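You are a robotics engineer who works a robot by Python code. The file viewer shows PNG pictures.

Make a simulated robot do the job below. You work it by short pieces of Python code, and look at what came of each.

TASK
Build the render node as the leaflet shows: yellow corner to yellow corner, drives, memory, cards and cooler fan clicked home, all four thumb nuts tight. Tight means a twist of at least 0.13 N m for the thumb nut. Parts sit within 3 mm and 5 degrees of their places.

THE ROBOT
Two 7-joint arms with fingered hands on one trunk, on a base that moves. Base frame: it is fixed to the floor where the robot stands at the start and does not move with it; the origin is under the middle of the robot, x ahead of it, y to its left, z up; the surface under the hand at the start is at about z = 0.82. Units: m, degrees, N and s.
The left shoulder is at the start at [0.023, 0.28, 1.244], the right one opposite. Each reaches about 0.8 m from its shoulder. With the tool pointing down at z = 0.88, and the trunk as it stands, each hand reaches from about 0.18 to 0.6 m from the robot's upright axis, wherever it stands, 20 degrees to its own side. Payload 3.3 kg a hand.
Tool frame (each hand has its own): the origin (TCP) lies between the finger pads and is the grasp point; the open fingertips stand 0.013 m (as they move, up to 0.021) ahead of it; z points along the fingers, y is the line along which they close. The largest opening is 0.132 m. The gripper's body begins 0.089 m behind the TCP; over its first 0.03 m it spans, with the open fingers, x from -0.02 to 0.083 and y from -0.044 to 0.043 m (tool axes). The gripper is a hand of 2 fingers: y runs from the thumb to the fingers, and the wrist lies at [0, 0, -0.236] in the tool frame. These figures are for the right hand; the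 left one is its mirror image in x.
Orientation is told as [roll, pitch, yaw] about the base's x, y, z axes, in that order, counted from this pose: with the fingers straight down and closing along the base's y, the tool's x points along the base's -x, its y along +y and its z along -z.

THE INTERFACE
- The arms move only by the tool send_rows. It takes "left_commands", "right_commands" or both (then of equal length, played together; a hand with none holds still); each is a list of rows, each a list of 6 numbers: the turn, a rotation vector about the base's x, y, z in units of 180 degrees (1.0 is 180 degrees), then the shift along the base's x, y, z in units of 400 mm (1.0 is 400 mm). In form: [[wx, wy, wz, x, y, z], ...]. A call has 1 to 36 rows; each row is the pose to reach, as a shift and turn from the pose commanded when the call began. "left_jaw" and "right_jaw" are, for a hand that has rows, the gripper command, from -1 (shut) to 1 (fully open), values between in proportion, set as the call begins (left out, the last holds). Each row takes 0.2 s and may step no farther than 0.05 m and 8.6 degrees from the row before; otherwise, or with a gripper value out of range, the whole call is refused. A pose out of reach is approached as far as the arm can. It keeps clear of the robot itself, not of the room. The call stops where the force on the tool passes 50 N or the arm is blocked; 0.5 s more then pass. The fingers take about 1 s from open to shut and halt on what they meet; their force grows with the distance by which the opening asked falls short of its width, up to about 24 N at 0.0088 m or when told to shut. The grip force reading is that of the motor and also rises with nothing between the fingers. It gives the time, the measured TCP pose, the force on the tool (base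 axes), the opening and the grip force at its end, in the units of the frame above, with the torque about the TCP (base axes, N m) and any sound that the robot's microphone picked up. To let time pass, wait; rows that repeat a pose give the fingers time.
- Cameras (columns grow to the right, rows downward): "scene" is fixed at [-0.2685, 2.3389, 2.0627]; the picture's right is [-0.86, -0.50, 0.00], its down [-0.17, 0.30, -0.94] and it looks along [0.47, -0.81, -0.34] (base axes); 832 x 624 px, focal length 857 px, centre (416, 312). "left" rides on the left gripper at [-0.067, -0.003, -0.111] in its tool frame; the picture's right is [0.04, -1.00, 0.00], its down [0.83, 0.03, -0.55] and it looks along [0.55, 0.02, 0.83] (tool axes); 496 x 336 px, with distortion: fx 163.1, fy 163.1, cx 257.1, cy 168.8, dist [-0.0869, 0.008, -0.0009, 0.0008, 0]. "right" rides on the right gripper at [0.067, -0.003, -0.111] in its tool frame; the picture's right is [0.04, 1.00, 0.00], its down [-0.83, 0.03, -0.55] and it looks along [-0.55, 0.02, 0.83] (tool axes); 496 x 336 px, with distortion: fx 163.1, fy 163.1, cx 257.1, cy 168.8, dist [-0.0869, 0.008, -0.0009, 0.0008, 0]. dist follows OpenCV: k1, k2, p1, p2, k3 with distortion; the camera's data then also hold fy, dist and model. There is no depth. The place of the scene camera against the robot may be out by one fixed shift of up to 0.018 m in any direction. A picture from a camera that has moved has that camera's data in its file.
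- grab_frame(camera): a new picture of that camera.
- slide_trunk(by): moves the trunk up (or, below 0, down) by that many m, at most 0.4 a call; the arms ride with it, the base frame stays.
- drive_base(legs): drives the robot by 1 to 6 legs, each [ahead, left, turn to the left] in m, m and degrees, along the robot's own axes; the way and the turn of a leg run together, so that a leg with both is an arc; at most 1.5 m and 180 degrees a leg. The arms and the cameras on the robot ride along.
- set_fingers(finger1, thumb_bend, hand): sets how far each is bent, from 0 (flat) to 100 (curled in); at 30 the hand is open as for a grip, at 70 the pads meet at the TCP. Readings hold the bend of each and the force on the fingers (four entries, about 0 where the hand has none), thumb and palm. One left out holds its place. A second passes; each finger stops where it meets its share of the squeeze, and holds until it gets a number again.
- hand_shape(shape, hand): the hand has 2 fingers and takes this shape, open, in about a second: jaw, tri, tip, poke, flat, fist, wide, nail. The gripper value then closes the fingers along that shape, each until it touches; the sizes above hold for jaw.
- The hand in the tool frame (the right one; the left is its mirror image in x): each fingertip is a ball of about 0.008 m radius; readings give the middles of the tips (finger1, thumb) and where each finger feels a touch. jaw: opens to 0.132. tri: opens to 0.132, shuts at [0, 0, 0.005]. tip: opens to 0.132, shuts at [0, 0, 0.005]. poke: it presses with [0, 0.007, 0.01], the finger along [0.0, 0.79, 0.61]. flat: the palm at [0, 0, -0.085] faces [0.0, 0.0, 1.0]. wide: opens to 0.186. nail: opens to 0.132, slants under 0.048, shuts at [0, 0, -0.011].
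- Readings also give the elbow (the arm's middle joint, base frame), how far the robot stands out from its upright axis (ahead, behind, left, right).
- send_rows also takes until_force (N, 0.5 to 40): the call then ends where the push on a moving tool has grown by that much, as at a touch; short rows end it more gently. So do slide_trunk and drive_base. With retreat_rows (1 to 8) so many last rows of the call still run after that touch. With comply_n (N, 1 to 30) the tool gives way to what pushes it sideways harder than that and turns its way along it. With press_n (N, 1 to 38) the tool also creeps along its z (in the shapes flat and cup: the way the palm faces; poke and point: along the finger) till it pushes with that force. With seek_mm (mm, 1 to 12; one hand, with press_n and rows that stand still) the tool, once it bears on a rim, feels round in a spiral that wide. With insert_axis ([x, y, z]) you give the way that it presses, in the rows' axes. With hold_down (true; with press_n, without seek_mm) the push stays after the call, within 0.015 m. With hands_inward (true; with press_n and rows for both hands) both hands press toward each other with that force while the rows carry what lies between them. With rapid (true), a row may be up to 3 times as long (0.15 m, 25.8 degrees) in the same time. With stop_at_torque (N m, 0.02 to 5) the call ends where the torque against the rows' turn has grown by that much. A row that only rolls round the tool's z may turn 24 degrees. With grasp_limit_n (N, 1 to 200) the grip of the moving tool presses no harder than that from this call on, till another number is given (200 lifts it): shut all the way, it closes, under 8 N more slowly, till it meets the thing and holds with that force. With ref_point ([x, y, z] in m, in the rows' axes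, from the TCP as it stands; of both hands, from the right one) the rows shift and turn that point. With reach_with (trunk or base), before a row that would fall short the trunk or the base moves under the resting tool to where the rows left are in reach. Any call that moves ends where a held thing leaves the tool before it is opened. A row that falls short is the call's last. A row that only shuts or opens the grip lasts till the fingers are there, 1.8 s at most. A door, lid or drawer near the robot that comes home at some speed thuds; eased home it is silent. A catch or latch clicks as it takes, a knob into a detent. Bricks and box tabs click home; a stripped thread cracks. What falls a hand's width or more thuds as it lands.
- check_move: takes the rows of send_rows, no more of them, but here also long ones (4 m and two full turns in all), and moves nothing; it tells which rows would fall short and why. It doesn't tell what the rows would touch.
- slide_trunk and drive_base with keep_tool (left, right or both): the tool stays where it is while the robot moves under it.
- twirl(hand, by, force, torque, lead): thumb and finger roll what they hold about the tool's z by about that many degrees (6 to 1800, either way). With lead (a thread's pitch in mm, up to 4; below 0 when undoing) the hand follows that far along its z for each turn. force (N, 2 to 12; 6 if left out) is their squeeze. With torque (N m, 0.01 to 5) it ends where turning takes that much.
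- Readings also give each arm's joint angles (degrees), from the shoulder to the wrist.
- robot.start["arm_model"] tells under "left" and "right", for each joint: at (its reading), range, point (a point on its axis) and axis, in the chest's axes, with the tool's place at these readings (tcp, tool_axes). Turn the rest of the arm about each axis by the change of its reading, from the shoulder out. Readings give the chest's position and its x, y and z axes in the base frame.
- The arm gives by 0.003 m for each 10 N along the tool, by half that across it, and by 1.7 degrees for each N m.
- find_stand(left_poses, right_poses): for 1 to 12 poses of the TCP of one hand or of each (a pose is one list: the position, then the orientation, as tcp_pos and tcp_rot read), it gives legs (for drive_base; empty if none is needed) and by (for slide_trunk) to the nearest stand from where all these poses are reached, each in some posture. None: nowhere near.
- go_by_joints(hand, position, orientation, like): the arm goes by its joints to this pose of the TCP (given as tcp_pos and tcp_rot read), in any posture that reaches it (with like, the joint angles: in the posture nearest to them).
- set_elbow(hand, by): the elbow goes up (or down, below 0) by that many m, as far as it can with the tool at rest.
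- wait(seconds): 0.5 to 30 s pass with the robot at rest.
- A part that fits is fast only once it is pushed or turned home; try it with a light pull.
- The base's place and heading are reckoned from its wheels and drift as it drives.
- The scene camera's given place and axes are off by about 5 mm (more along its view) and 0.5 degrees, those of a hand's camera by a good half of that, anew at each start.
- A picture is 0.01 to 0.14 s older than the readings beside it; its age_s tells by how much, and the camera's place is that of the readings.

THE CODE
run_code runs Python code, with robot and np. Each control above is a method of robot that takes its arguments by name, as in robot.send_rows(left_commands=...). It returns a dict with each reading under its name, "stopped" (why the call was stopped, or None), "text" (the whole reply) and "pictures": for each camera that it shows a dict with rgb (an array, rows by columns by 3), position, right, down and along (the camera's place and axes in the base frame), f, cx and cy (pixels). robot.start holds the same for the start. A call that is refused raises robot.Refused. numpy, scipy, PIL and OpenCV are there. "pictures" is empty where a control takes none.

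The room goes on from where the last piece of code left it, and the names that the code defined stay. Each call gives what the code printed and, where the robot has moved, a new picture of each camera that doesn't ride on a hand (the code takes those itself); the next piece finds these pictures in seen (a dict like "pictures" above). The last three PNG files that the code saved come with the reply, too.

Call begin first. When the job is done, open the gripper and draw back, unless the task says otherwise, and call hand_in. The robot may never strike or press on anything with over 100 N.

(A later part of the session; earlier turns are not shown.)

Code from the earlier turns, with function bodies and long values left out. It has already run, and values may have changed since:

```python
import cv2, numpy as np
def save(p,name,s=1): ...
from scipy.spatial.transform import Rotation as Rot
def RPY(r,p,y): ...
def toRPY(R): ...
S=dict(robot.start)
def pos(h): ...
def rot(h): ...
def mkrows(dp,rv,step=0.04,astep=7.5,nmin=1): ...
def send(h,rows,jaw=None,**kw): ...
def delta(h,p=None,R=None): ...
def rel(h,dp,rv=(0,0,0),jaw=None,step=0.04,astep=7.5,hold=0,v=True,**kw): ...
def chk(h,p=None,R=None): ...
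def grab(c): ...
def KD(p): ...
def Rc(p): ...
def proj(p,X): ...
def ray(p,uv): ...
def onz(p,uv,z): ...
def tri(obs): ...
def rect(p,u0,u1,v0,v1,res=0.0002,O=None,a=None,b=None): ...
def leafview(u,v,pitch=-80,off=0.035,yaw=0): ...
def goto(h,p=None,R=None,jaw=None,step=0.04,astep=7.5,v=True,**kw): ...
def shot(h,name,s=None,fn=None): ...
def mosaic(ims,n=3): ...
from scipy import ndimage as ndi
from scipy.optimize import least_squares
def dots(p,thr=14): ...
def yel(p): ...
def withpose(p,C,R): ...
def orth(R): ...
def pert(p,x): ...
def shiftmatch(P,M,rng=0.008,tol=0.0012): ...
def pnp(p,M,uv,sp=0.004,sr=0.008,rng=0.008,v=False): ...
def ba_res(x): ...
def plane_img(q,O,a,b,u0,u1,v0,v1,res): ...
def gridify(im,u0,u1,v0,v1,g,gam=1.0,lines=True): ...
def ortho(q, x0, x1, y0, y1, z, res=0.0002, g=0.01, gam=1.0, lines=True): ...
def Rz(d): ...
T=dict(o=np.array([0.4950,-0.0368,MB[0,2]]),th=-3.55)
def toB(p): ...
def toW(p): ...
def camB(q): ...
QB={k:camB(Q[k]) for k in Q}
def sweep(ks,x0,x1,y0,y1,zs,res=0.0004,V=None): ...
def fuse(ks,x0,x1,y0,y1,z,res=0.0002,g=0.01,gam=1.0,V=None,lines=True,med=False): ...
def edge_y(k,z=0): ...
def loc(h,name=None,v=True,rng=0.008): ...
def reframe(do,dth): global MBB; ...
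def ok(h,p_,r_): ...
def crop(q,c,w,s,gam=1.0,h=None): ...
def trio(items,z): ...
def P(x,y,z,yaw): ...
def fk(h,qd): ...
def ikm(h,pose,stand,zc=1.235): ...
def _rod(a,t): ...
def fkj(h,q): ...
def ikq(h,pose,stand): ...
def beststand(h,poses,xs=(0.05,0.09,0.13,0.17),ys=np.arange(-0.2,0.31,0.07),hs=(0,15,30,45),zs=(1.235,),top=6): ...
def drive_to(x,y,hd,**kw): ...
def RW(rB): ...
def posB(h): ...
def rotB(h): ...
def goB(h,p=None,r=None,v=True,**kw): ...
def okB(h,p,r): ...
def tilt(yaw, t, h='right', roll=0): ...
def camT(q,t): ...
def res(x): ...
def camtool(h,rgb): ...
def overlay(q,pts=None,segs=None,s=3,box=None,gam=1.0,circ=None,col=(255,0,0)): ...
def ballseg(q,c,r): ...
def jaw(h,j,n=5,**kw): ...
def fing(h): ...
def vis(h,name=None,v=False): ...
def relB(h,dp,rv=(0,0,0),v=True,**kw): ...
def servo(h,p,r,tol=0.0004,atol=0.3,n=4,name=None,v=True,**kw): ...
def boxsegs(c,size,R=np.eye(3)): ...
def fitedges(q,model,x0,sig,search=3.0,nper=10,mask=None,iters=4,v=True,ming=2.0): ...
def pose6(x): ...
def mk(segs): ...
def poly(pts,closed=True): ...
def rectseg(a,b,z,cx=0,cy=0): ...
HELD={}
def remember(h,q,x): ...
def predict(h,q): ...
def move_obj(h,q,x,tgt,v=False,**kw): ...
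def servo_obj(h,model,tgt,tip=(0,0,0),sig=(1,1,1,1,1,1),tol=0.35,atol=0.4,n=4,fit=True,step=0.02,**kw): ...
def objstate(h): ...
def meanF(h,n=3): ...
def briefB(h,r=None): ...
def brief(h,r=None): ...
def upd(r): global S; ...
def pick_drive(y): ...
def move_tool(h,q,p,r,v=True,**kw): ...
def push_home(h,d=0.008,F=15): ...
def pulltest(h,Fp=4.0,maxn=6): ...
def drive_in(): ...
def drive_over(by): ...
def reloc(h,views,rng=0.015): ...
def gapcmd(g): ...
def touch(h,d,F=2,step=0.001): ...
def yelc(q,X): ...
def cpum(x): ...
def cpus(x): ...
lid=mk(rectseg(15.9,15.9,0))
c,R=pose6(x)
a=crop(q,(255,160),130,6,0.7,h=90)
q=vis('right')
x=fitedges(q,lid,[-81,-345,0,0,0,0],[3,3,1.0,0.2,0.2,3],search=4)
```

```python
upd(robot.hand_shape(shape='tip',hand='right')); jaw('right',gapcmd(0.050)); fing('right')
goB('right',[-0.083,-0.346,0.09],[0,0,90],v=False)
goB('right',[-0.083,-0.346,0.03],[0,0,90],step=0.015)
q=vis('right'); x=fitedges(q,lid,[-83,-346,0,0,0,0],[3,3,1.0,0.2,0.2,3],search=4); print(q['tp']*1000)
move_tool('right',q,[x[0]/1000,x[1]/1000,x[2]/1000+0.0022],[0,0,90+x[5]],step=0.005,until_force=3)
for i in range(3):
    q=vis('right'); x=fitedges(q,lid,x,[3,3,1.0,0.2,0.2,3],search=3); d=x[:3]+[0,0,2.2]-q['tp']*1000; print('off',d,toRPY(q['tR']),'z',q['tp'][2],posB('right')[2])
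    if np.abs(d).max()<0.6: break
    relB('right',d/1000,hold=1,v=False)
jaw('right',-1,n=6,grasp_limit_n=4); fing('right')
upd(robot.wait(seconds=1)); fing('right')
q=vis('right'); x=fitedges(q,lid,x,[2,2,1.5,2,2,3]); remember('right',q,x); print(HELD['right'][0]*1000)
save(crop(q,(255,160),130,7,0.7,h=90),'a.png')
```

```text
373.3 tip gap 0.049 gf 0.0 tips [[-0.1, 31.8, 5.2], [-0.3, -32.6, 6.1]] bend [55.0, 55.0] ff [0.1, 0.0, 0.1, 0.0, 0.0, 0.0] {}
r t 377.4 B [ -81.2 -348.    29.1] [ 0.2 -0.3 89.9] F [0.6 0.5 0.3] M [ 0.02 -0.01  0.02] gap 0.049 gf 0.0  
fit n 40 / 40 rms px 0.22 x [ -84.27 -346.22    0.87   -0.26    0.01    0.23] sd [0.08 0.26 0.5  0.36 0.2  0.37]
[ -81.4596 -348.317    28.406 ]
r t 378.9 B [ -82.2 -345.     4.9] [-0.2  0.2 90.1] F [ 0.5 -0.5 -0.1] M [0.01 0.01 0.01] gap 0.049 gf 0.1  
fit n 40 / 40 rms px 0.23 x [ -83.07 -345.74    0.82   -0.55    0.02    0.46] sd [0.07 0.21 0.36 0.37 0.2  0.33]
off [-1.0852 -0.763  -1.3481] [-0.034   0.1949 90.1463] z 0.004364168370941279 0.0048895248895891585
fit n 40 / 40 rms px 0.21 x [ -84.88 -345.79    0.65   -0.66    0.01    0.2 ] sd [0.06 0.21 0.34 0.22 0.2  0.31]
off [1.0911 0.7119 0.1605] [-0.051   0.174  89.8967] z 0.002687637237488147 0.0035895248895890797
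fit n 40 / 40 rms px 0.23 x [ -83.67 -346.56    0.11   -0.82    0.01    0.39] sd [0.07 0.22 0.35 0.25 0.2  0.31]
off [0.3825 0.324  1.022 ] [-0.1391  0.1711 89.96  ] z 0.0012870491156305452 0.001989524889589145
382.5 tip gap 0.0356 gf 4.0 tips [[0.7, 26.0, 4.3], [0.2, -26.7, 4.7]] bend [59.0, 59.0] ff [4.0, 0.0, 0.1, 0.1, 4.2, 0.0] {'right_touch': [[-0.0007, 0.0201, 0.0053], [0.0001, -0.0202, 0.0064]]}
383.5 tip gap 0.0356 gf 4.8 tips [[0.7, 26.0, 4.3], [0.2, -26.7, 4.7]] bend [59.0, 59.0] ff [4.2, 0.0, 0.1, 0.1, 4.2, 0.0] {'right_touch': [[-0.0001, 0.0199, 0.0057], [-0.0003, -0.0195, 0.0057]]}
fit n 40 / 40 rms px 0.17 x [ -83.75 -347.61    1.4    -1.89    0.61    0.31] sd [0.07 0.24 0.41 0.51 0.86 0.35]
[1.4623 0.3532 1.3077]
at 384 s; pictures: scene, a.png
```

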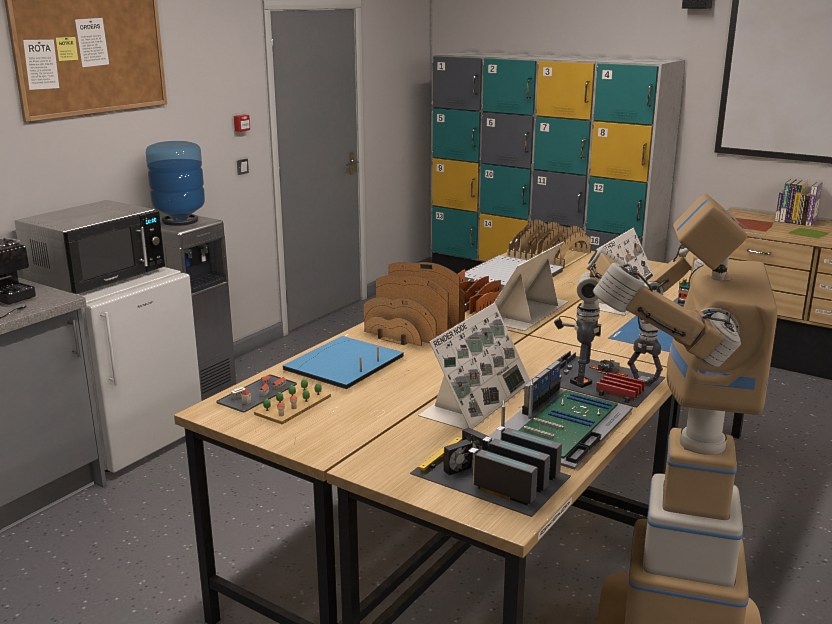

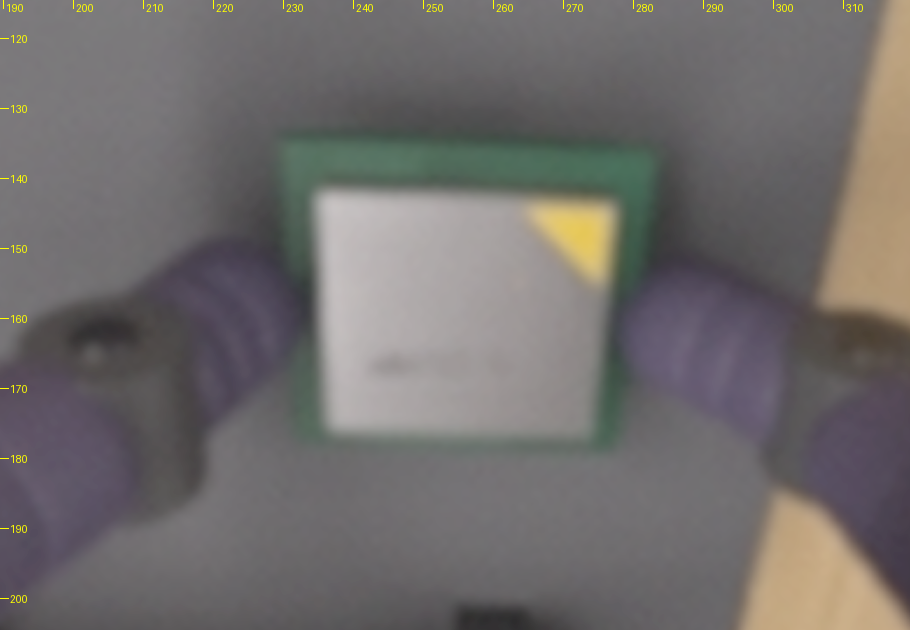

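```python
relB('right',[0,0,0.005],step=0.001); upd(robot.wait(seconds=3)); fing('right')
q=vis('right'); x=fitedges(q,lid,predict('right',q),[2,2,1.5,2,2,3]); remember('right',q,x); print(HELD['right'][0]*1000)
assert S['right_finger_gap']>0.034 and HELD['right'][0][2]<0.0035
relB('right',[0,0,0.055],step=0.008); fing('right')
goB('right',[-0.04,-0.12,0.06],[0,0,45],step=0.015,astep=4); fing('right')
goB('right',[0,0,0.035],[0,0,0],step=0.012,astep=4); fing('right')
q=vis('right',v=True); x=fitedges(q,lid,predict('right',q),[2,2,1.5,2,2,3]); remember('right',q,x); print(HELD['right'][0]*1000)
rails=[[np.array(a)/1000 for a in s] for s in rectseg(1.5,12,3.5,22.75,0)+rectseg(1.5,12,3.5,-22.75,0)+rectseg(12,1.5,3.5,0,22.75)+rectseg(12,1.5,3.5,0,-22.75)]
c,R=pose6(x)
save(overlay(q,segs=rails+boxsegs(c+R@[0,0,-0.004],[0.04,0.04,0.002],R),s=7,box=(170,80,170,130),gam=0.7),'a.png')
```

```text
r t 384.8 B [ -83.2 -344.8    8.4] [-0.1  0.1 89.9] F [-0.2  1.3 -0.1] M [-0.04 -0.04 -0.03] gap 0.0356 gf 3.6  
387.8 tip gap 0.0356 gf 3.5 tips [[0.7, 26.0, 4.3], [0.2, -26.7, 4.7]] bend [59.0, 59.0] ff [4.0, 0.1, 0.0, 0.0, 3.8, 0.1] {'right_touch': [[-0.0005, 0.0204, 0.0063], [-0.0001, -0.0207, 0.0066]]}
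fit n 40 / 40 rms px 0.16 x [ -82.29 -346.24    7.1    -1.17    0.44    0.21] sd [0.07 0.24 0.41 0.52 0.89 0.37]
[1.5924 0.3673 1.5552]
r t 389.6 B [ -81.6 -346.    64.7] [-0.2  0.1 89.9] F [-0.3  0.3 -1.3] M [-0.01 -0.01 -0.01] gap 0.0356 gf 4.2  
389.6 tip gap 0.0356 gf 4.2 tips [[0.7, 26.0, 4.3], [0.2, -26.7, 4.7]] bend [59.0, 59.0] ff [3.8, 0.0, 0.0, 0.0, 3.8, 0.0] {'right_touch': [[-0.0004, 0.0196, 0.006], [-0.0005, -0.0191, 0.0058]]}
r t 393.3 B [ -42.9 -120.1   59.6] [-0.2  0.3 45.3] F [-0.1  0.2 -0.1] M [ 0.    0.   -0.02] gap 0.0308 gf 3.8  
393.3 tip gap 0.0308 gf 3.8 tips [[0.2, 20.1, 3.2], [0.4, -21.6, 2.8]] bend [63.0, 61.0] ff [0.0, 0.0, 0.1, 0.0, 0.1, 0.0] {}
r t 393.9 B [ -42.8 -120.5   59.1] [-0.1  0.2 45.5] F [-0.2 -0.  -0.8] M [0. 0. 0.] gap 0.0145 gf 0.0 STOP stopped in row 1 (right hand): the held thing left the tool; the commanded pose is now the measured one 
393.9 tip gap 0.0145 gf 0.0 tips [[-0.2, 15.0, 5.0], [-0.1, -16.1, 5.7]] bend [66.0, 66.0] ff [0.1, 0.1, 0.0, 0.0, 0.1, 0.0] {}
pnp n 5 / 7 rms 0.102 dC mm [0.69 0.9  0.49] drot [-0.05  0.09 -0.06]
fit n 18 / 40 rms px 0.39 x [ -46.2  -124.48   62.95   -0.21   -0.45  -46.84] sd [0.49 0.41 1.12 1.33 1.43 0.64]
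[ 4.5551  0.1576 -4.071 ]
at 394 s; pictures: scene, a.png
```

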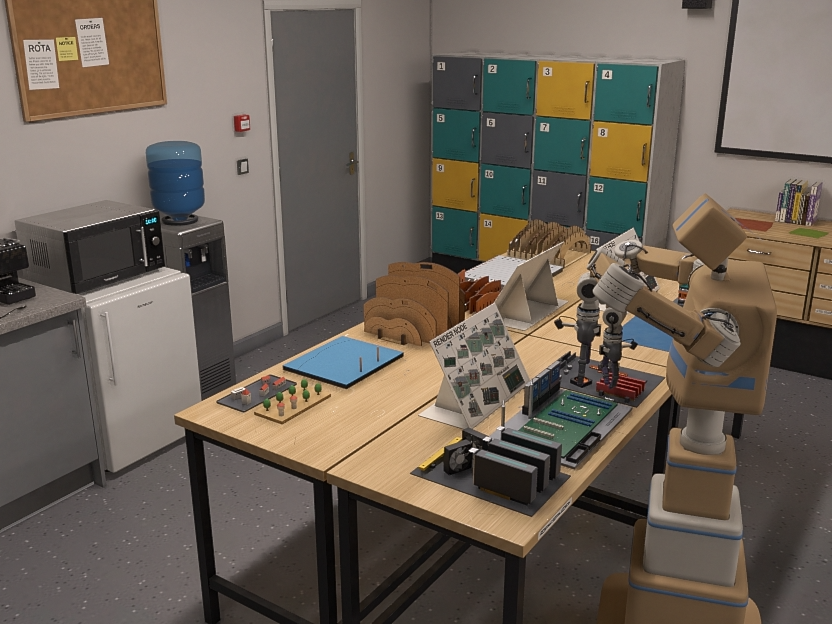

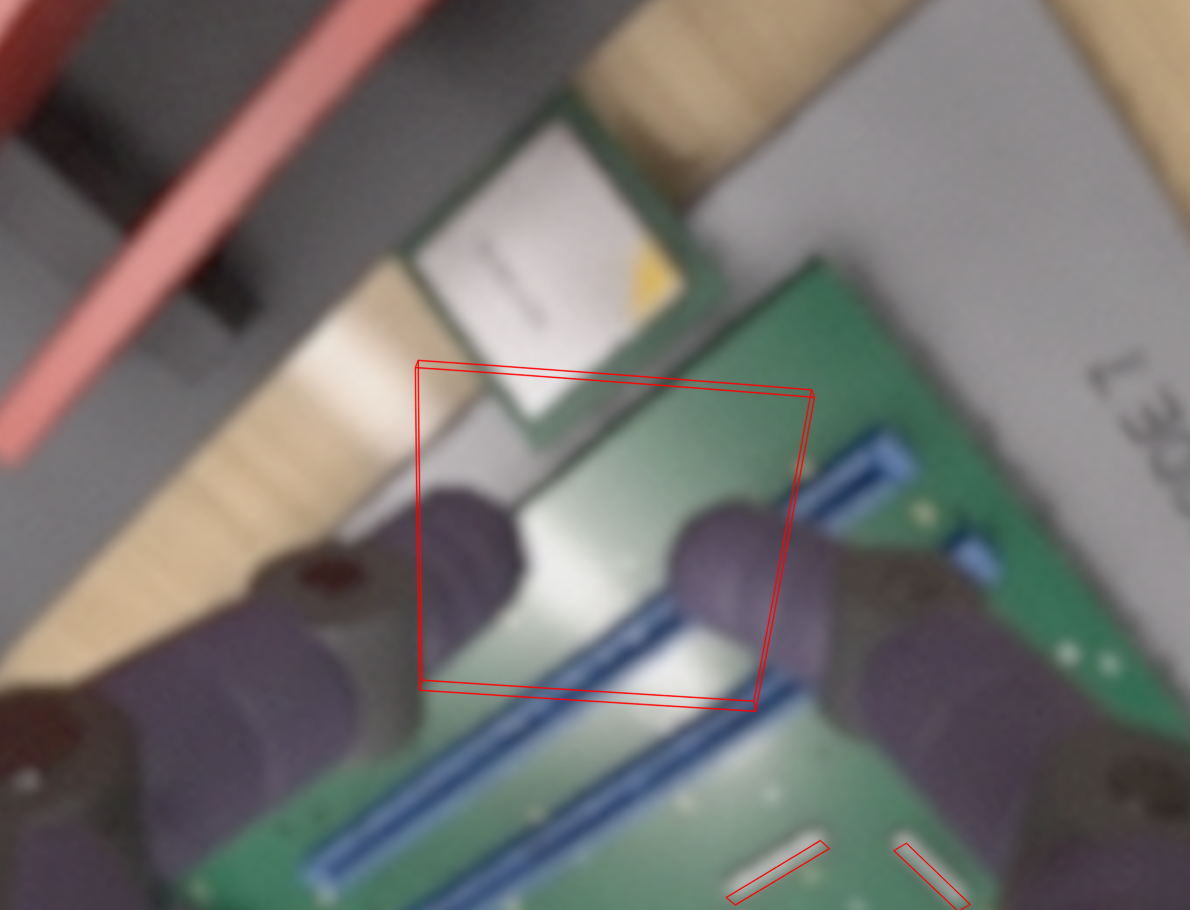

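```python
jaw('right',gapcmd(0.07),grasp_limit_n=200)
goB('right',[-0.05,-0.10,0.07],[0,0,90]); vis('right','d1',v=True)
goB('right',[-0.04,-0.10,0.07],[0,0,30]); vis('right','d2',v=True)
goB('right',[0.03,-0.11,0.05],tilt(0,-10)); vis('right','d3',v=True)
goB('right',[0.0,-0.09,0.07],[0,0,90],v=False)
goB('right',[-0.06,-0.10,0.06],[0,0,170]); vis('right','d4',v=True)
ims=[crop(QB[k],proj(QB[k],[-0.055,-0.13,-0.008])[0],90,8,0.75) for k in ('d1','d2','d3','d4')]
save(mosaic(ims,2),'a.png')
save(ortho(QB['d1'],-0.11,0.0,-0.19,-0.08,-0.007,0.0001,0.005,0.8),'b.png')
```

```text
r t 397.7 B [ -49.9 -100.6   71.9] [ 0.1  0.  90.1] F [-0.7 -1.   0.6] M [ 0.   -0.05 -0.01] gap 0.0694 gf 0.0  
pnp n 10 / 12 rms 0.128 dC mm [-0.28 -0.87 -1.78] drot [-0.06  0.06 -0.01]
r t 399.9 B [-39.  -98.7  69.6] [-0.2 -0.2 29.5] F [-0.4 -0.6 -0.1] M [0.01 0.01 0.02] gap 0.0694 gf 0.2  
pnp n 12 / 14 rms 0.16 dC mm [-1.03  1.14 -0.09] drot [-0.   -0.    0.05]
r t 401.3 B [  31.2 -111.4   49.3] [ 0.1 -9.8  0.3] F [0.2 0.3 0.1] M [-0.    0.01  0.02] gap 0.0694 gf 0.0  
pnp n 23 / 25 rms 0.143 dC mm [-0.95 -0.9   0.1 ] drot [-0.05 -0.05  0.03]
r t 407.2 B [-60.3 -98.6  59.9] [ -0.1   0.  169.9] F [-0.4  0.4  0.7] M [ 0.03 -0.02 -0.03] gap 0.0694 gf 0.0  
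pnp n 30 / 34 rms 0.109 dC mm [-0.18  0.37 -0.32] drot [0.03 0.02 0.02]
at 407 s; pictures: scene, a.png, b.png
```

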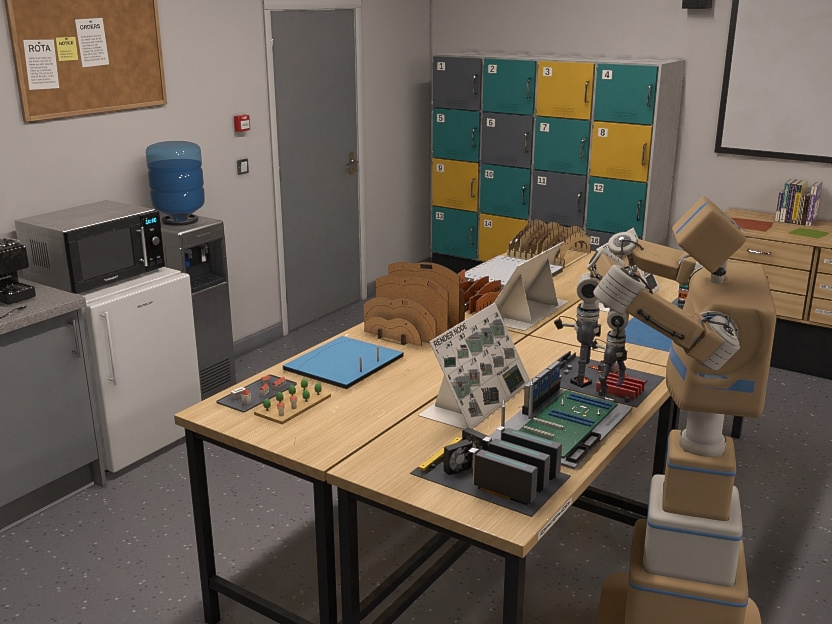

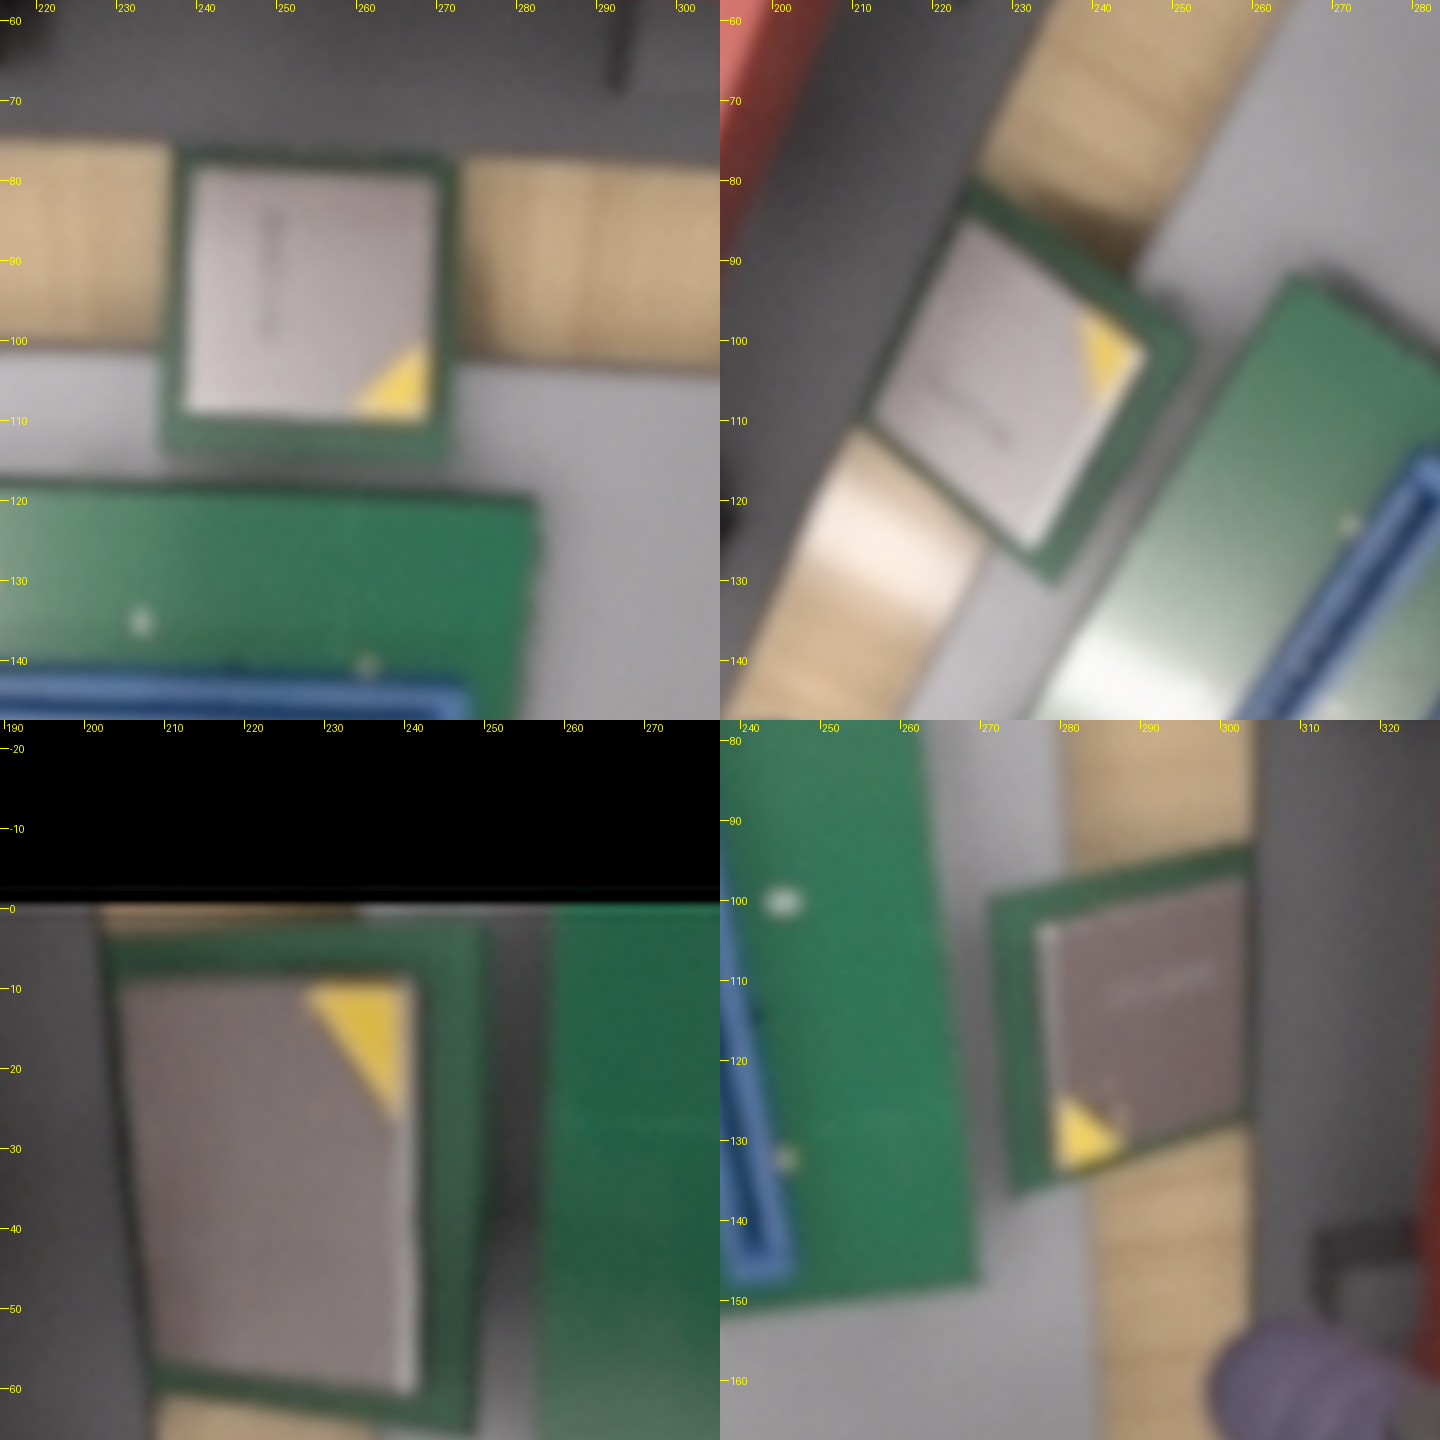

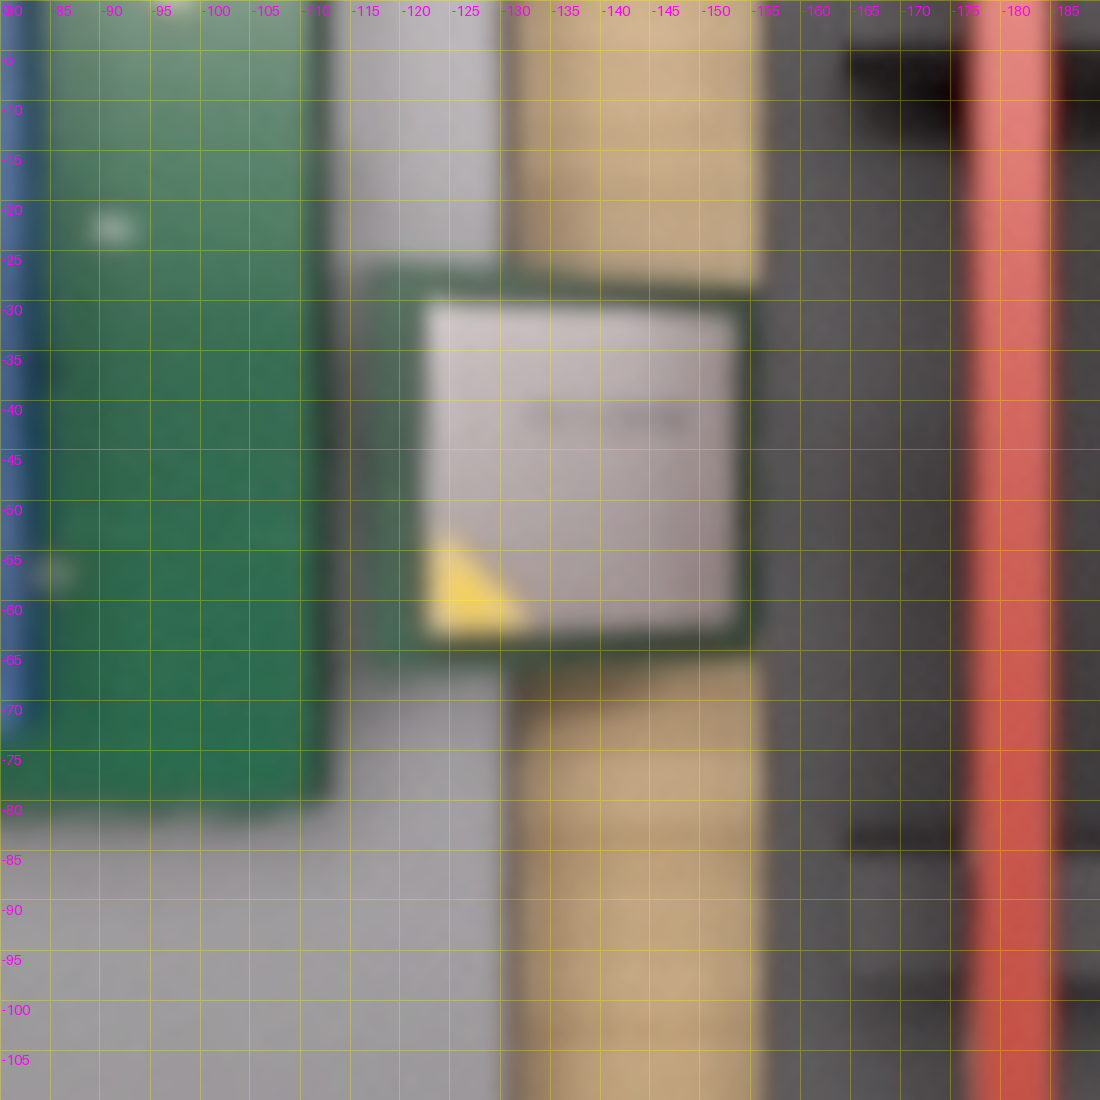

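```python
def fitmulti(qs,model,x0,sig,search=3.0,nper=10,iters=4,ming=2.0,masks=None):
    ims=[ndi.gaussian_filter(q['rgb'].astype(float),(0.5,0.5,0)) for q in qs]; x0=np.array(x0,float); x=x0.copy(); sig=np.array(sig,float); ts=(np.arange(nper)+0.5)/nper
    def samp(x,j):
        sg=model(x,j); A=np.array([s[0] for s in sg],float); B=np.array([s[1] for s in sg],float)
        return (A[:,None]+(B-A)[:,None]*ts[None,:,None]).reshape(-1,3),np.repeat((B-A)/np.linalg.norm(B-A,axis=1,keepdims=True),nper,0)
    for it in range(iters):
        D=[]
        for j,q in enumerate(qs):
            Pn,Dn=samp(x,j); uv=proj(q,Pn); t=proj(q,Pn+Dn*1e-4)-uv; t/=np.linalg.norm(t,axis=1,keepdims=True); nr=np.c_[-t[:,1],t[:,0]]
            sr=max(1.25,search*(0.6**it)); o=np.arange(-sr-0.5,sr+0.51,0.25); pts=uv[:,None]+nr[:,None]*o[None,:,None]
            val=np.stack([ndi.map_coordinates(ims[j][...,c],[pts[...,1],pts[...,0]],order=3,mode='nearest') for c in range(3)],-1)
            g=np.linalg.norm(val[:,2:]-val[:,:-2],axis=-1)/0.5/np.sqrt(3); oo=o[1:-1]; jj=g.argmax(1)
            good=(jj>0)&(jj<len(oo)-1)&(uv[:,0]>2)&(uv[:,0]<493)&(uv[:,1]>2)&(uv[:,1]<333); jj=np.clip(jj,1,len(oo)-2); ii=np.arange(len(jj))
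            a,b,c=g[ii,jj-1],g[ii,jj],g[ii,jj+1]; off=oo[jj]+0.125*(a-c)/(a-2*b+c-1e-9); good&=b>ming
            D.append((uv+nr*off[:,None],nr,np.clip(b/10,0.3,1),good))
        def res(z):
            return np.concatenate([(((proj(q,samp(x0+z*sig,j)[0])-D[j][0])*D[j][1]).sum(1)*D[j][2])[D[j][3]]/0.3 for j,q in enumerate(qs)]+[z])
        s=least_squares(res,(x-x0)/sig,loss='soft_l1'); x=x0+s.x*sig
    print('fit n',[int(d[3].sum()) for d in D],'rms px',np.round(np.sqrt(np.mean((s.fun[:-len(x)]*0.3)**2)),2),'x',np.round(x,2),'sd',np.round(np.sqrt(np.diag(np.linalg.inv(s.jac.T@s.jac)))*sig,2))
    return x
qs=[QB[k] for k in ('d1','d2','d3','d4')]
def m1(x,j): return mk(rectseg(x[6],x[6],0))(x[:6])
x=fitmulti(qs,m1,[-46.3,-137.5,-6,20,0,0,16],[3,3,3,8,3,3,1],search=4,iters=5)
xc=x.copy(); c,R=pose6(x)
def m2(y,j):
    a,z1,z0=y; sg=[((-a,-a,z1),(-a,a,z1)),((a,-a,z1),(a,a,z1)),((-a,a,z1),(a,a,z1))]
    if j in (1,2): sg[0]=((-a,-a,z0),(-a,a,z0))
    if j in (1,2,3): sg[2]=((-a,a,z0),(a,a,z0))
    return mk(sg)(xc[:6])
y=fitmulti(qs,m2,[20,-3,-5],[1,1.5,1.5],search=2)
ims=[]
for q in qs:
    cc=proj(q,c)[0]; ims.append(overlay(q,segs=boxsegs(c+R@[0,0,(y[1]+y[2])/2000],[y[0]/500,y[0]/500,(y[1]-y[2])/1000],R)+[[c+R@np.array(a)/1000 for a in s] for s in rectseg(x[6],x[6],0)],s=8,box=(int(cc[0])-40,int(cc[1])-35,80,70),gam=0.7))
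save(mosaic(ims,2),'a.png')
ql=[QB[k] for k in ('t5','cl1','m5','m4','m3','m0','b3','cl0')]
fitmulti(ql,lambda y,j:[(np.array([0.0,y[0]/1000,y[1]/1000]),np.array([0.07,y[0]/1000,y[1]/1000]))],[-129,-8],[2,3])
fitmulti(ql,lambda y,j:[(np.array([0.0,y[0]/1000,y[1]/1000]),np.array([0.07,y[0]/1000,y[1]/1000]))],[-155,-16],[2,3])
```

```text
fit n [40, 40, 38, 29] rms px 0.46 x [ -44.99 -138.68   -6.09   33.49    1.03    0.33   17.39] sd [0.06 0.06 0.32 0.33 0.53 0.25 0.07]
fit n [20, 20, 26, 27] rms px 0.4 x [18.04 -2.11 -9.42] sd [0.06 0.25 0.17]
fit n [8, 8, 10, 10, 10, 10, 10, 10] rms px 0.57 x [-128.74   -9.43] sd [0.09 0.28]
fit n [10, 6, 10, 10, 10, 10, 10, 10] rms px 0.13 x [-154.96  -19.2 ] sd [0.09 0.21]
at 407 s; pictures: a.png
```

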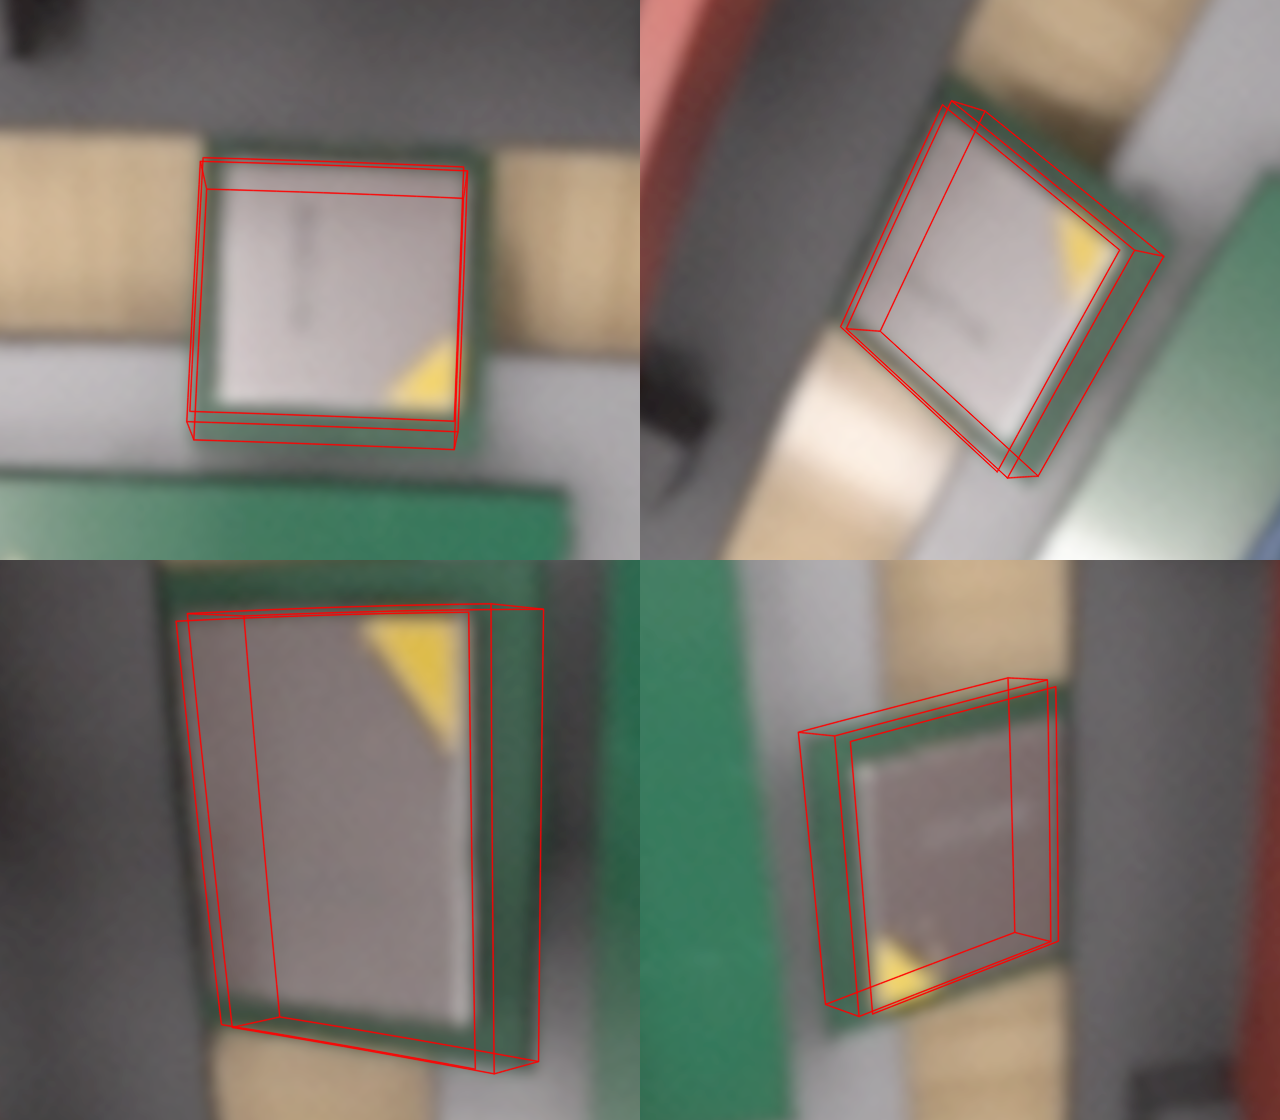

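```python
org={'d1':(216,58,0,0),'d2':(194,58,720,0),'d3':(190,-23,0,720),'d4':(238,78,720,720)}
def U(k,px,py): x0,y0,ox,oy=org[k]; return ((px-ox)/8+x0-0.5,(py-oy)/8+y0-0.5)
C={'+-':dict(d1=(190,163),d2=(872,412),d3=(155,1358),d4=(1246,876)),'--':dict(d1=(440,173),d2=(968,215),d3=(118,987),d4=(1246,1120)),
   '-+':dict(d1=(428,422),d2=(1140,352),d3=(400,976),d4=(1064,1169)),'++':dict(d1=(183,412),d2=(1025,548),d3=(403,1395),d4=(1046,921)),
   's+-':dict(d1=(172,145),d2=(858,425),d3=(152,1388),d4=(1255,843)),'s--':dict(d1=(463,155),d2=(972,175),d3=(103,935),d4=(1252,1128)),
   's-+':dict(d1=(452,462),d2=(1197,342),d3=(492,925),d4=(1015,1200)),'s++':dict(d1=(160,450),d2=(1052,588),d3=(478,1435),d4=(988,897))}
XX={}
for n,d in C.items():
    X,e=tri([(QB[k],U(k,*v)) for k,v in d.items()]); XX[n]=X*1000; print(n,np.round(X*1000,1),np.abs(e).max())
L=np.array([XX[k] for k in ('+-','--','-+','++')]); print(L.mean(0),[np.linalg.norm(L[i]-L[(i+1)%4]).round(1) for i in range(4)]); v=(L[2]+L[3]-L[0]-L[1]); print('tilt',np.degrees(np.arctan2(v[2],v[1])))
x=fitmulti(qs,m1,list(L.mean(0))+[np.degrees(np.arctan2(v[2],v[1])),0,0,16],[1,1,1,3,2,2,1],search=1.25,iters=3)
```

```text
+- [ -31.  -153.4  -14.6] 0.61
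-- [ -63.  -152.8  -10.9] 1.11
-+ [ -62.4 -125.2    3.2] 0.53
++ [ -30.7 -125.3    1.7] 0.53
s+- [ -27.7 -155.1  -17.5] 0.46
s-- [ -66.7 -155.   -16.6] 0.83
s-+ [ -66.7 -118.7   -0.1] 0.92
s++ [ -27.  -118.9   -0.6] 0.43
[ -46.7701 -139.1812   -5.1617] [np.float64(32.2), np.float64(31.1), np.float64(31.8), np.float64(32.5)]
tilt 28.709000287983823
fit n [40, 40, 40, 34] rms px 0.26 x [ -46.72 -138.56   -5.8    26.26    2.08    0.11   15.79] sd [0.04 0.05 0.19 0.33 0.51 0.21 0.04]
at 407 s; pictures: none, as the robot has not moved
```

```python
xcpu=x.copy()
goB('right',[-0.04,-0.12,0.09],[0,0,90],v=False)
goB('right',[-0.005,-0.357,0.09],[0,0,0],v=False)
upd(robot.hand_shape(shape='nail',hand='right')); jaw('right',gapcmd(0.032)); fing('right')
goB('right',[-0.005,-0.357,0.02],[0,0,0],step=0.015); q=vis('right','h1')
save(ortho(q,-0.03,0.05,-0.40,-0.32,-0.012,0.0001,0.005),'a.png'); print(q['tp'])
```

```text
416.5 nail gap 0.0323 gf 0.0 tips [[-0.4, 24.2, -11.5], [0.8, -25.0, -11.1]] bend [65.0, 50.0] ff [0.0, 0.1, 0.0, 0.0, 0.0, 0.0] {}
r t 418.0 B [  -3.7 -356.7   18. ] [-0.2 -0.1 -0. ] F [ 0.7 -0.5 -0.7] M [ 0.02  0.01 -0.01] gap 0.0323 gf 0.0  
[-0.0054 -0.3569  0.0174]
at 418 s; pictures: scene, a.png
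```

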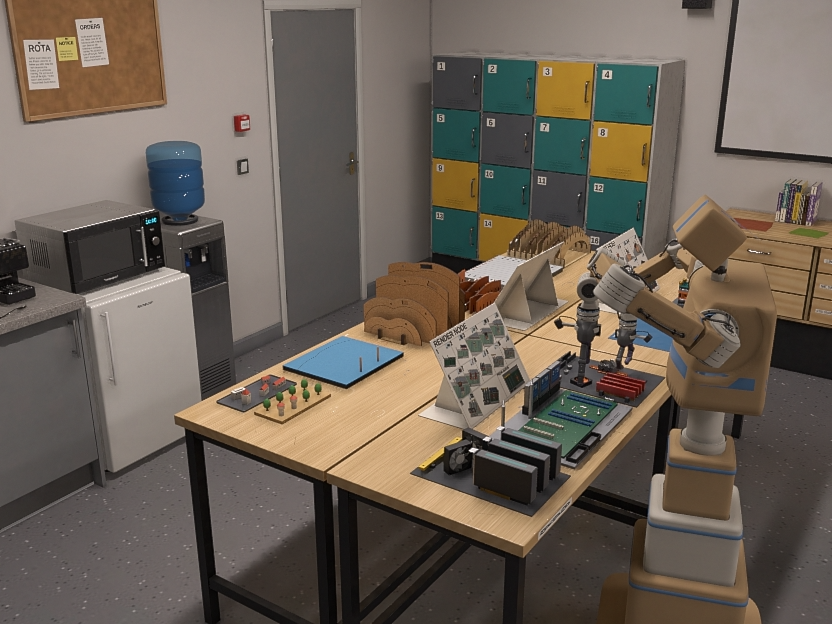

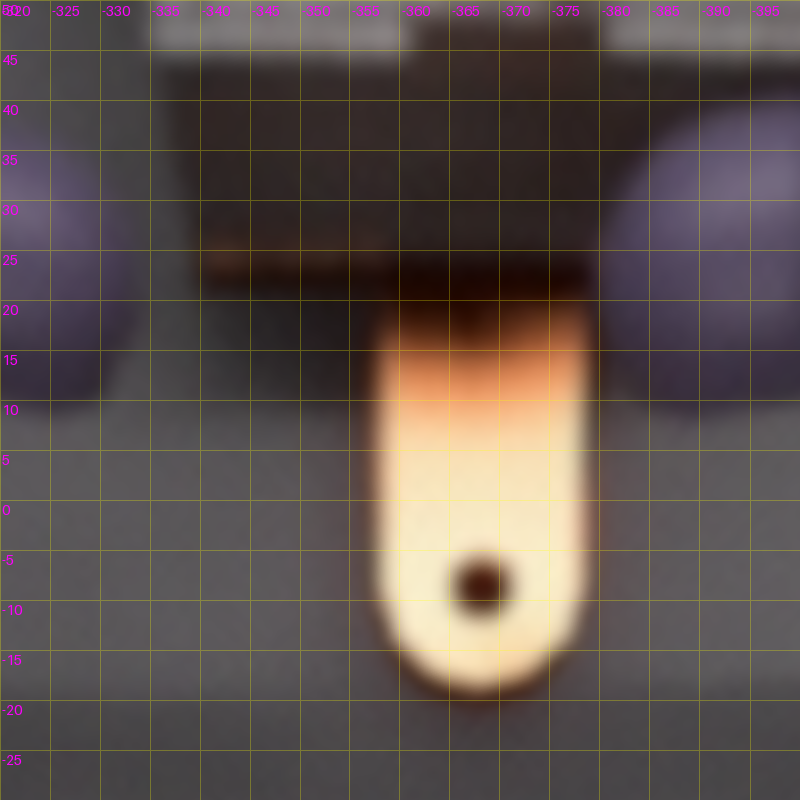

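```python
move_tool('right',q,[-0.002,-0.3683,0.005],[0,0,0],step=0.01)
relB('right',[0,0,-0.03],step=0.002,until_force=2); fing('right')
r=send('right',[[0]*6]*5,press_n=3); briefB('right'); fing('right')
a=crop(vis('right'),(255,170),110,8,0.7,h=70)
r=send('right',[[0]*6]*8,-1,press_n=3,grasp_limit_n=4); briefB('right'); fing('right')
for i in range(3): upd(robot.wait(seconds=0.5)); fing('right')
save(np.vstack([a,crop(vis('right'),(255,170),110,8,0.7,h=70)]),'a.png')
jaw('right',gapcmd(0.034)); relB('right',[0,0,0.03],step=0.008); fing('right')
```

```text
r t 418.7 B [  -0.6 -367.9    6.7] [-0.1  0.  -0. ] F [ 0.5  0.3 -1.2] M [0.02 0.01 0.02] gap 0.0323 gf 0.1  
r t 422.2 B [  -4.3 -366.8  -19. ] [-0.1 -0.1 -0. ] F [ 0.2 -0.3  0.6] M [ 0.01  0.01 -0.01] gap 0.0329 gf 0.1 STOP stopped in row 15 (right hand): the force on the tool changed by as much as was asked; the commanded pose now  
422.2 nail gap 0.0329 gf 0.1 tips [[-0.4, 24.2, -11.5], [0.8, -25.0, -11.1]] bend [65.0, 49.0] ff [0.1, 0.1, 0.0, 0.0, 0.0, 0.0] {}
r t 423.4 B [  -4.4 -366.8  -19.3] [-0.1 -0.2 -0. ] F [0.6 1.3 2.4] M [0.04 0.02 0.02] gap 0.0325 gf 0.0  
423.4 nail gap 0.0325 gf 0.0 tips [[-0.4, 24.2, -11.5], [0.8, -25.0, -11.1]] bend [65.0, 49.0] ff [2.1, 0.0, 0.0, 0.1, 0.9, 0.0] {'right_touch': [[0.0011, 0.0193, -0.0036], [-0.0004, -0.0246, -0.0025]]}
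r t 425.2 B [  -4.5 -366.4  -19.4] [-0.1 -0.2 -0. ] F [0.3 0.3 3. ] M [-0.01 -0.01  0.03] gap 0.016 gf 3.9  
425.2 nail gap 0.016 gf 3.9 tips [[0.6, 13.8, -10.7], [-0.3, -16.7, -12.1]] bend [72.0, 54.0] ff [4.2, 0.0, 0.0, 0.0, 3.2, 0.1] {'right_touch': [[-0.0005, 0.0091, -0.0089], [0.0, -0.0106, -0.0084]]}
425.7 nail gap 0.016 gf 4.1 tips [[0.6, 13.8, -10.7], [-0.3, -16.7, -12.1]] bend [72.0, 54.0] ff [4.2, 0.0, 0.0, 0.0, 3.1, 0.0] {'right_touch': [[0.0001, 0.0095, -0.0086], [-0.0005, -0.0108, -0.0083]]}
426.2 nail gap 0.016 gf 4.2 tips [[0.6, 13.8, -10.7], [-0.3, -16.7, -12.1]] bend [72.0, 54.0] ff [4.2, 0.0, 0.0, 0.0, 3.3, 0.0] {'right_touch': [[0.0004, 0.0084, -0.0089], [0.0005, -0.0111, -0.0087]]}
426.8 nail gap 0.016 gf 4.1 tips [[0.6, 13.8, -10.7], [-0.3, -16.7, -12.1]] bend [72.0, 54.0] ff [4.2, 0.0, 0.0, 0.0, 3.2, 0.0] {'right_touch': [[0.0001, 0.0093, -0.0099], [0.0006, -0.0109, -0.0098]]}
r t 430.2 B [  -2.8 -366.8    9.3] [-0.1 -0.2 -0. ] F [ 0.7 -1.1  0. ] M [ 0.01  0.01 -0.03] gap 0.0332 gf 0.0  
430.2 nail gap 0.0332 gf 0.0 tips [[0.0, 25.6, -11.1], [-0.7, -26.3, -10.9]] bend [64.0, 48.0] ff [0.0, 0.1, 0.0, 0.1, 0.0, 0.0] {}
at 430 s; pictures: scene, a.png
```

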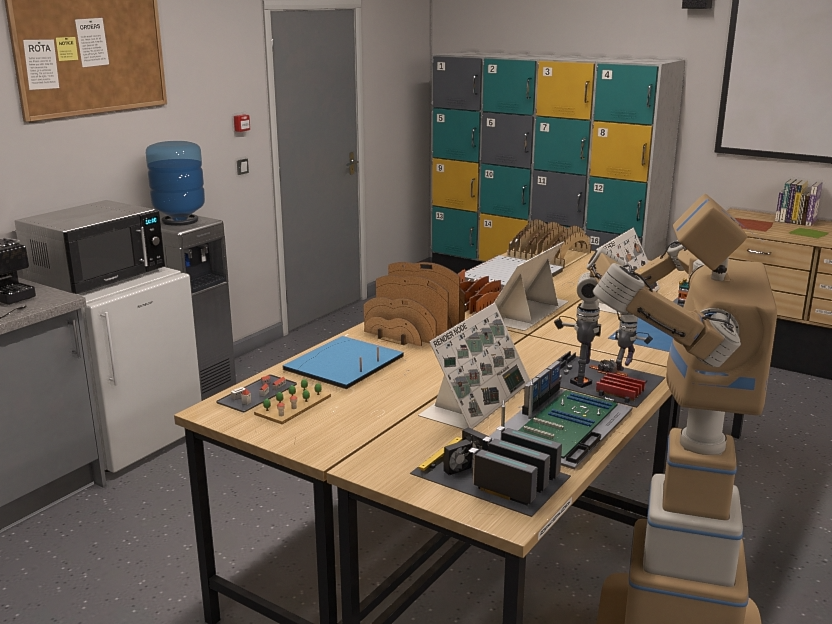

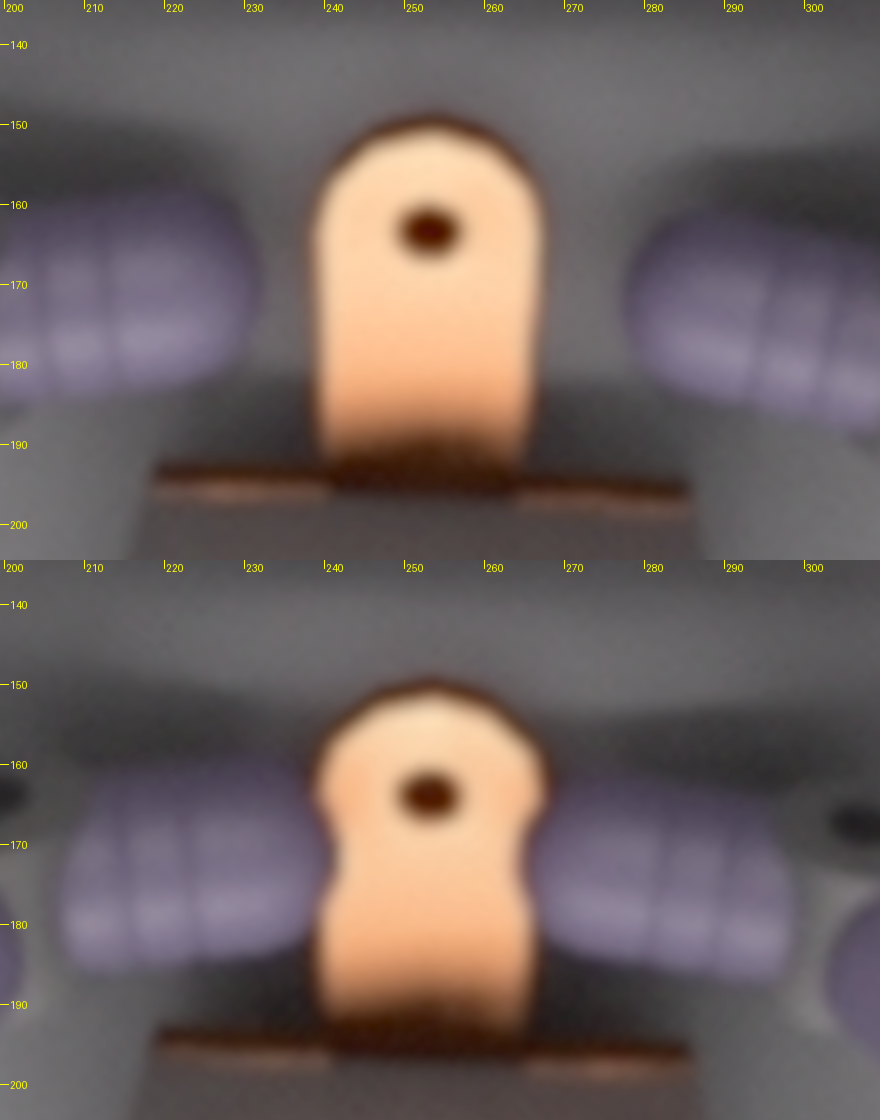

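```python
goB('right',[-0.003,-0.367,0.08],[0,0,0],v=False)
goB('right',[-0.04,-0.14,0.09],[0,0,90],v=False)
jaw('right',gapcmd(0.0465)); fing('right')
Rg=tilt(90,-26); nrm=-Rg[:,2]; cc=np.array([-46.72,-138.56,-5.8])/1000; print(nrm)
pg=cc-0.0104*nrm
goB('right',pg+0.045*nrm,Rg,step=0.02)
q=servo('right',pg+0.025*nrm,Rg,tol=0.0005,atol=0.5,n=3)
tips=[q['tp']+q['tR']@(np.array(t)+[0,0,0.0012]) for t in S['right_fingertips']]; print(np.array(tips)*1000)
c,R=pose6(xcpu[:6]*[1,1,1,1,0,0])
save(overlay(q,segs=boxsegs(c+R@[0,0,-0.0045],[0.04,0.04,0.003],R)+[[c+R@np.array(a)/1000 for a in s] for s in rectseg(16,16,0)],s=7,box=(180,90,160,110),gam=0.7),'a.png')
```

```text
435.3 nail gap 0.047 gf 0.1 tips [[0.8, 31.0, -10.3], [-0.3, -32.1, -10.6]] bend [60.0, 40.0] ff [0.0, 0.0, 0.0, 0.0, 0.0, 0.0] {}
[-0.     -0.4384  0.8988]
r t 436.7 B [ -47.3 -154.3   26. ] [  0.2 -26.2  89.8] F [ 0.2 -0.1 -0.4] M [0.02 0.05 0.01] gap 0.047 gf 0.0  
 servo n 0 err [  1.     9.5  -16.81] [-0.15 -0.3   0.18] read-vis [0.4 0.2 1.9]
 servo n 0 err [0.82 0.3  0.03] [0.18 0.03 0.07] read-vis [0.5 0.8 1.9]
 servo n 0 err [ 0.5   0.49 -0.64] [ 0.19 -0.08  0.09] read-vis [-0.1  0.2 -0.4]
 servo n 0 err [-0.16 -1.91 -0.57] [-0.26  0.31 -0.43] read-vis [ 0.8 -0.1  0.2]
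[[ -77.5615 -148.0279   15.5374]
 [ -14.4748 -146.696    16.6324]]
at 439 s; pictures: scene, a.png
```

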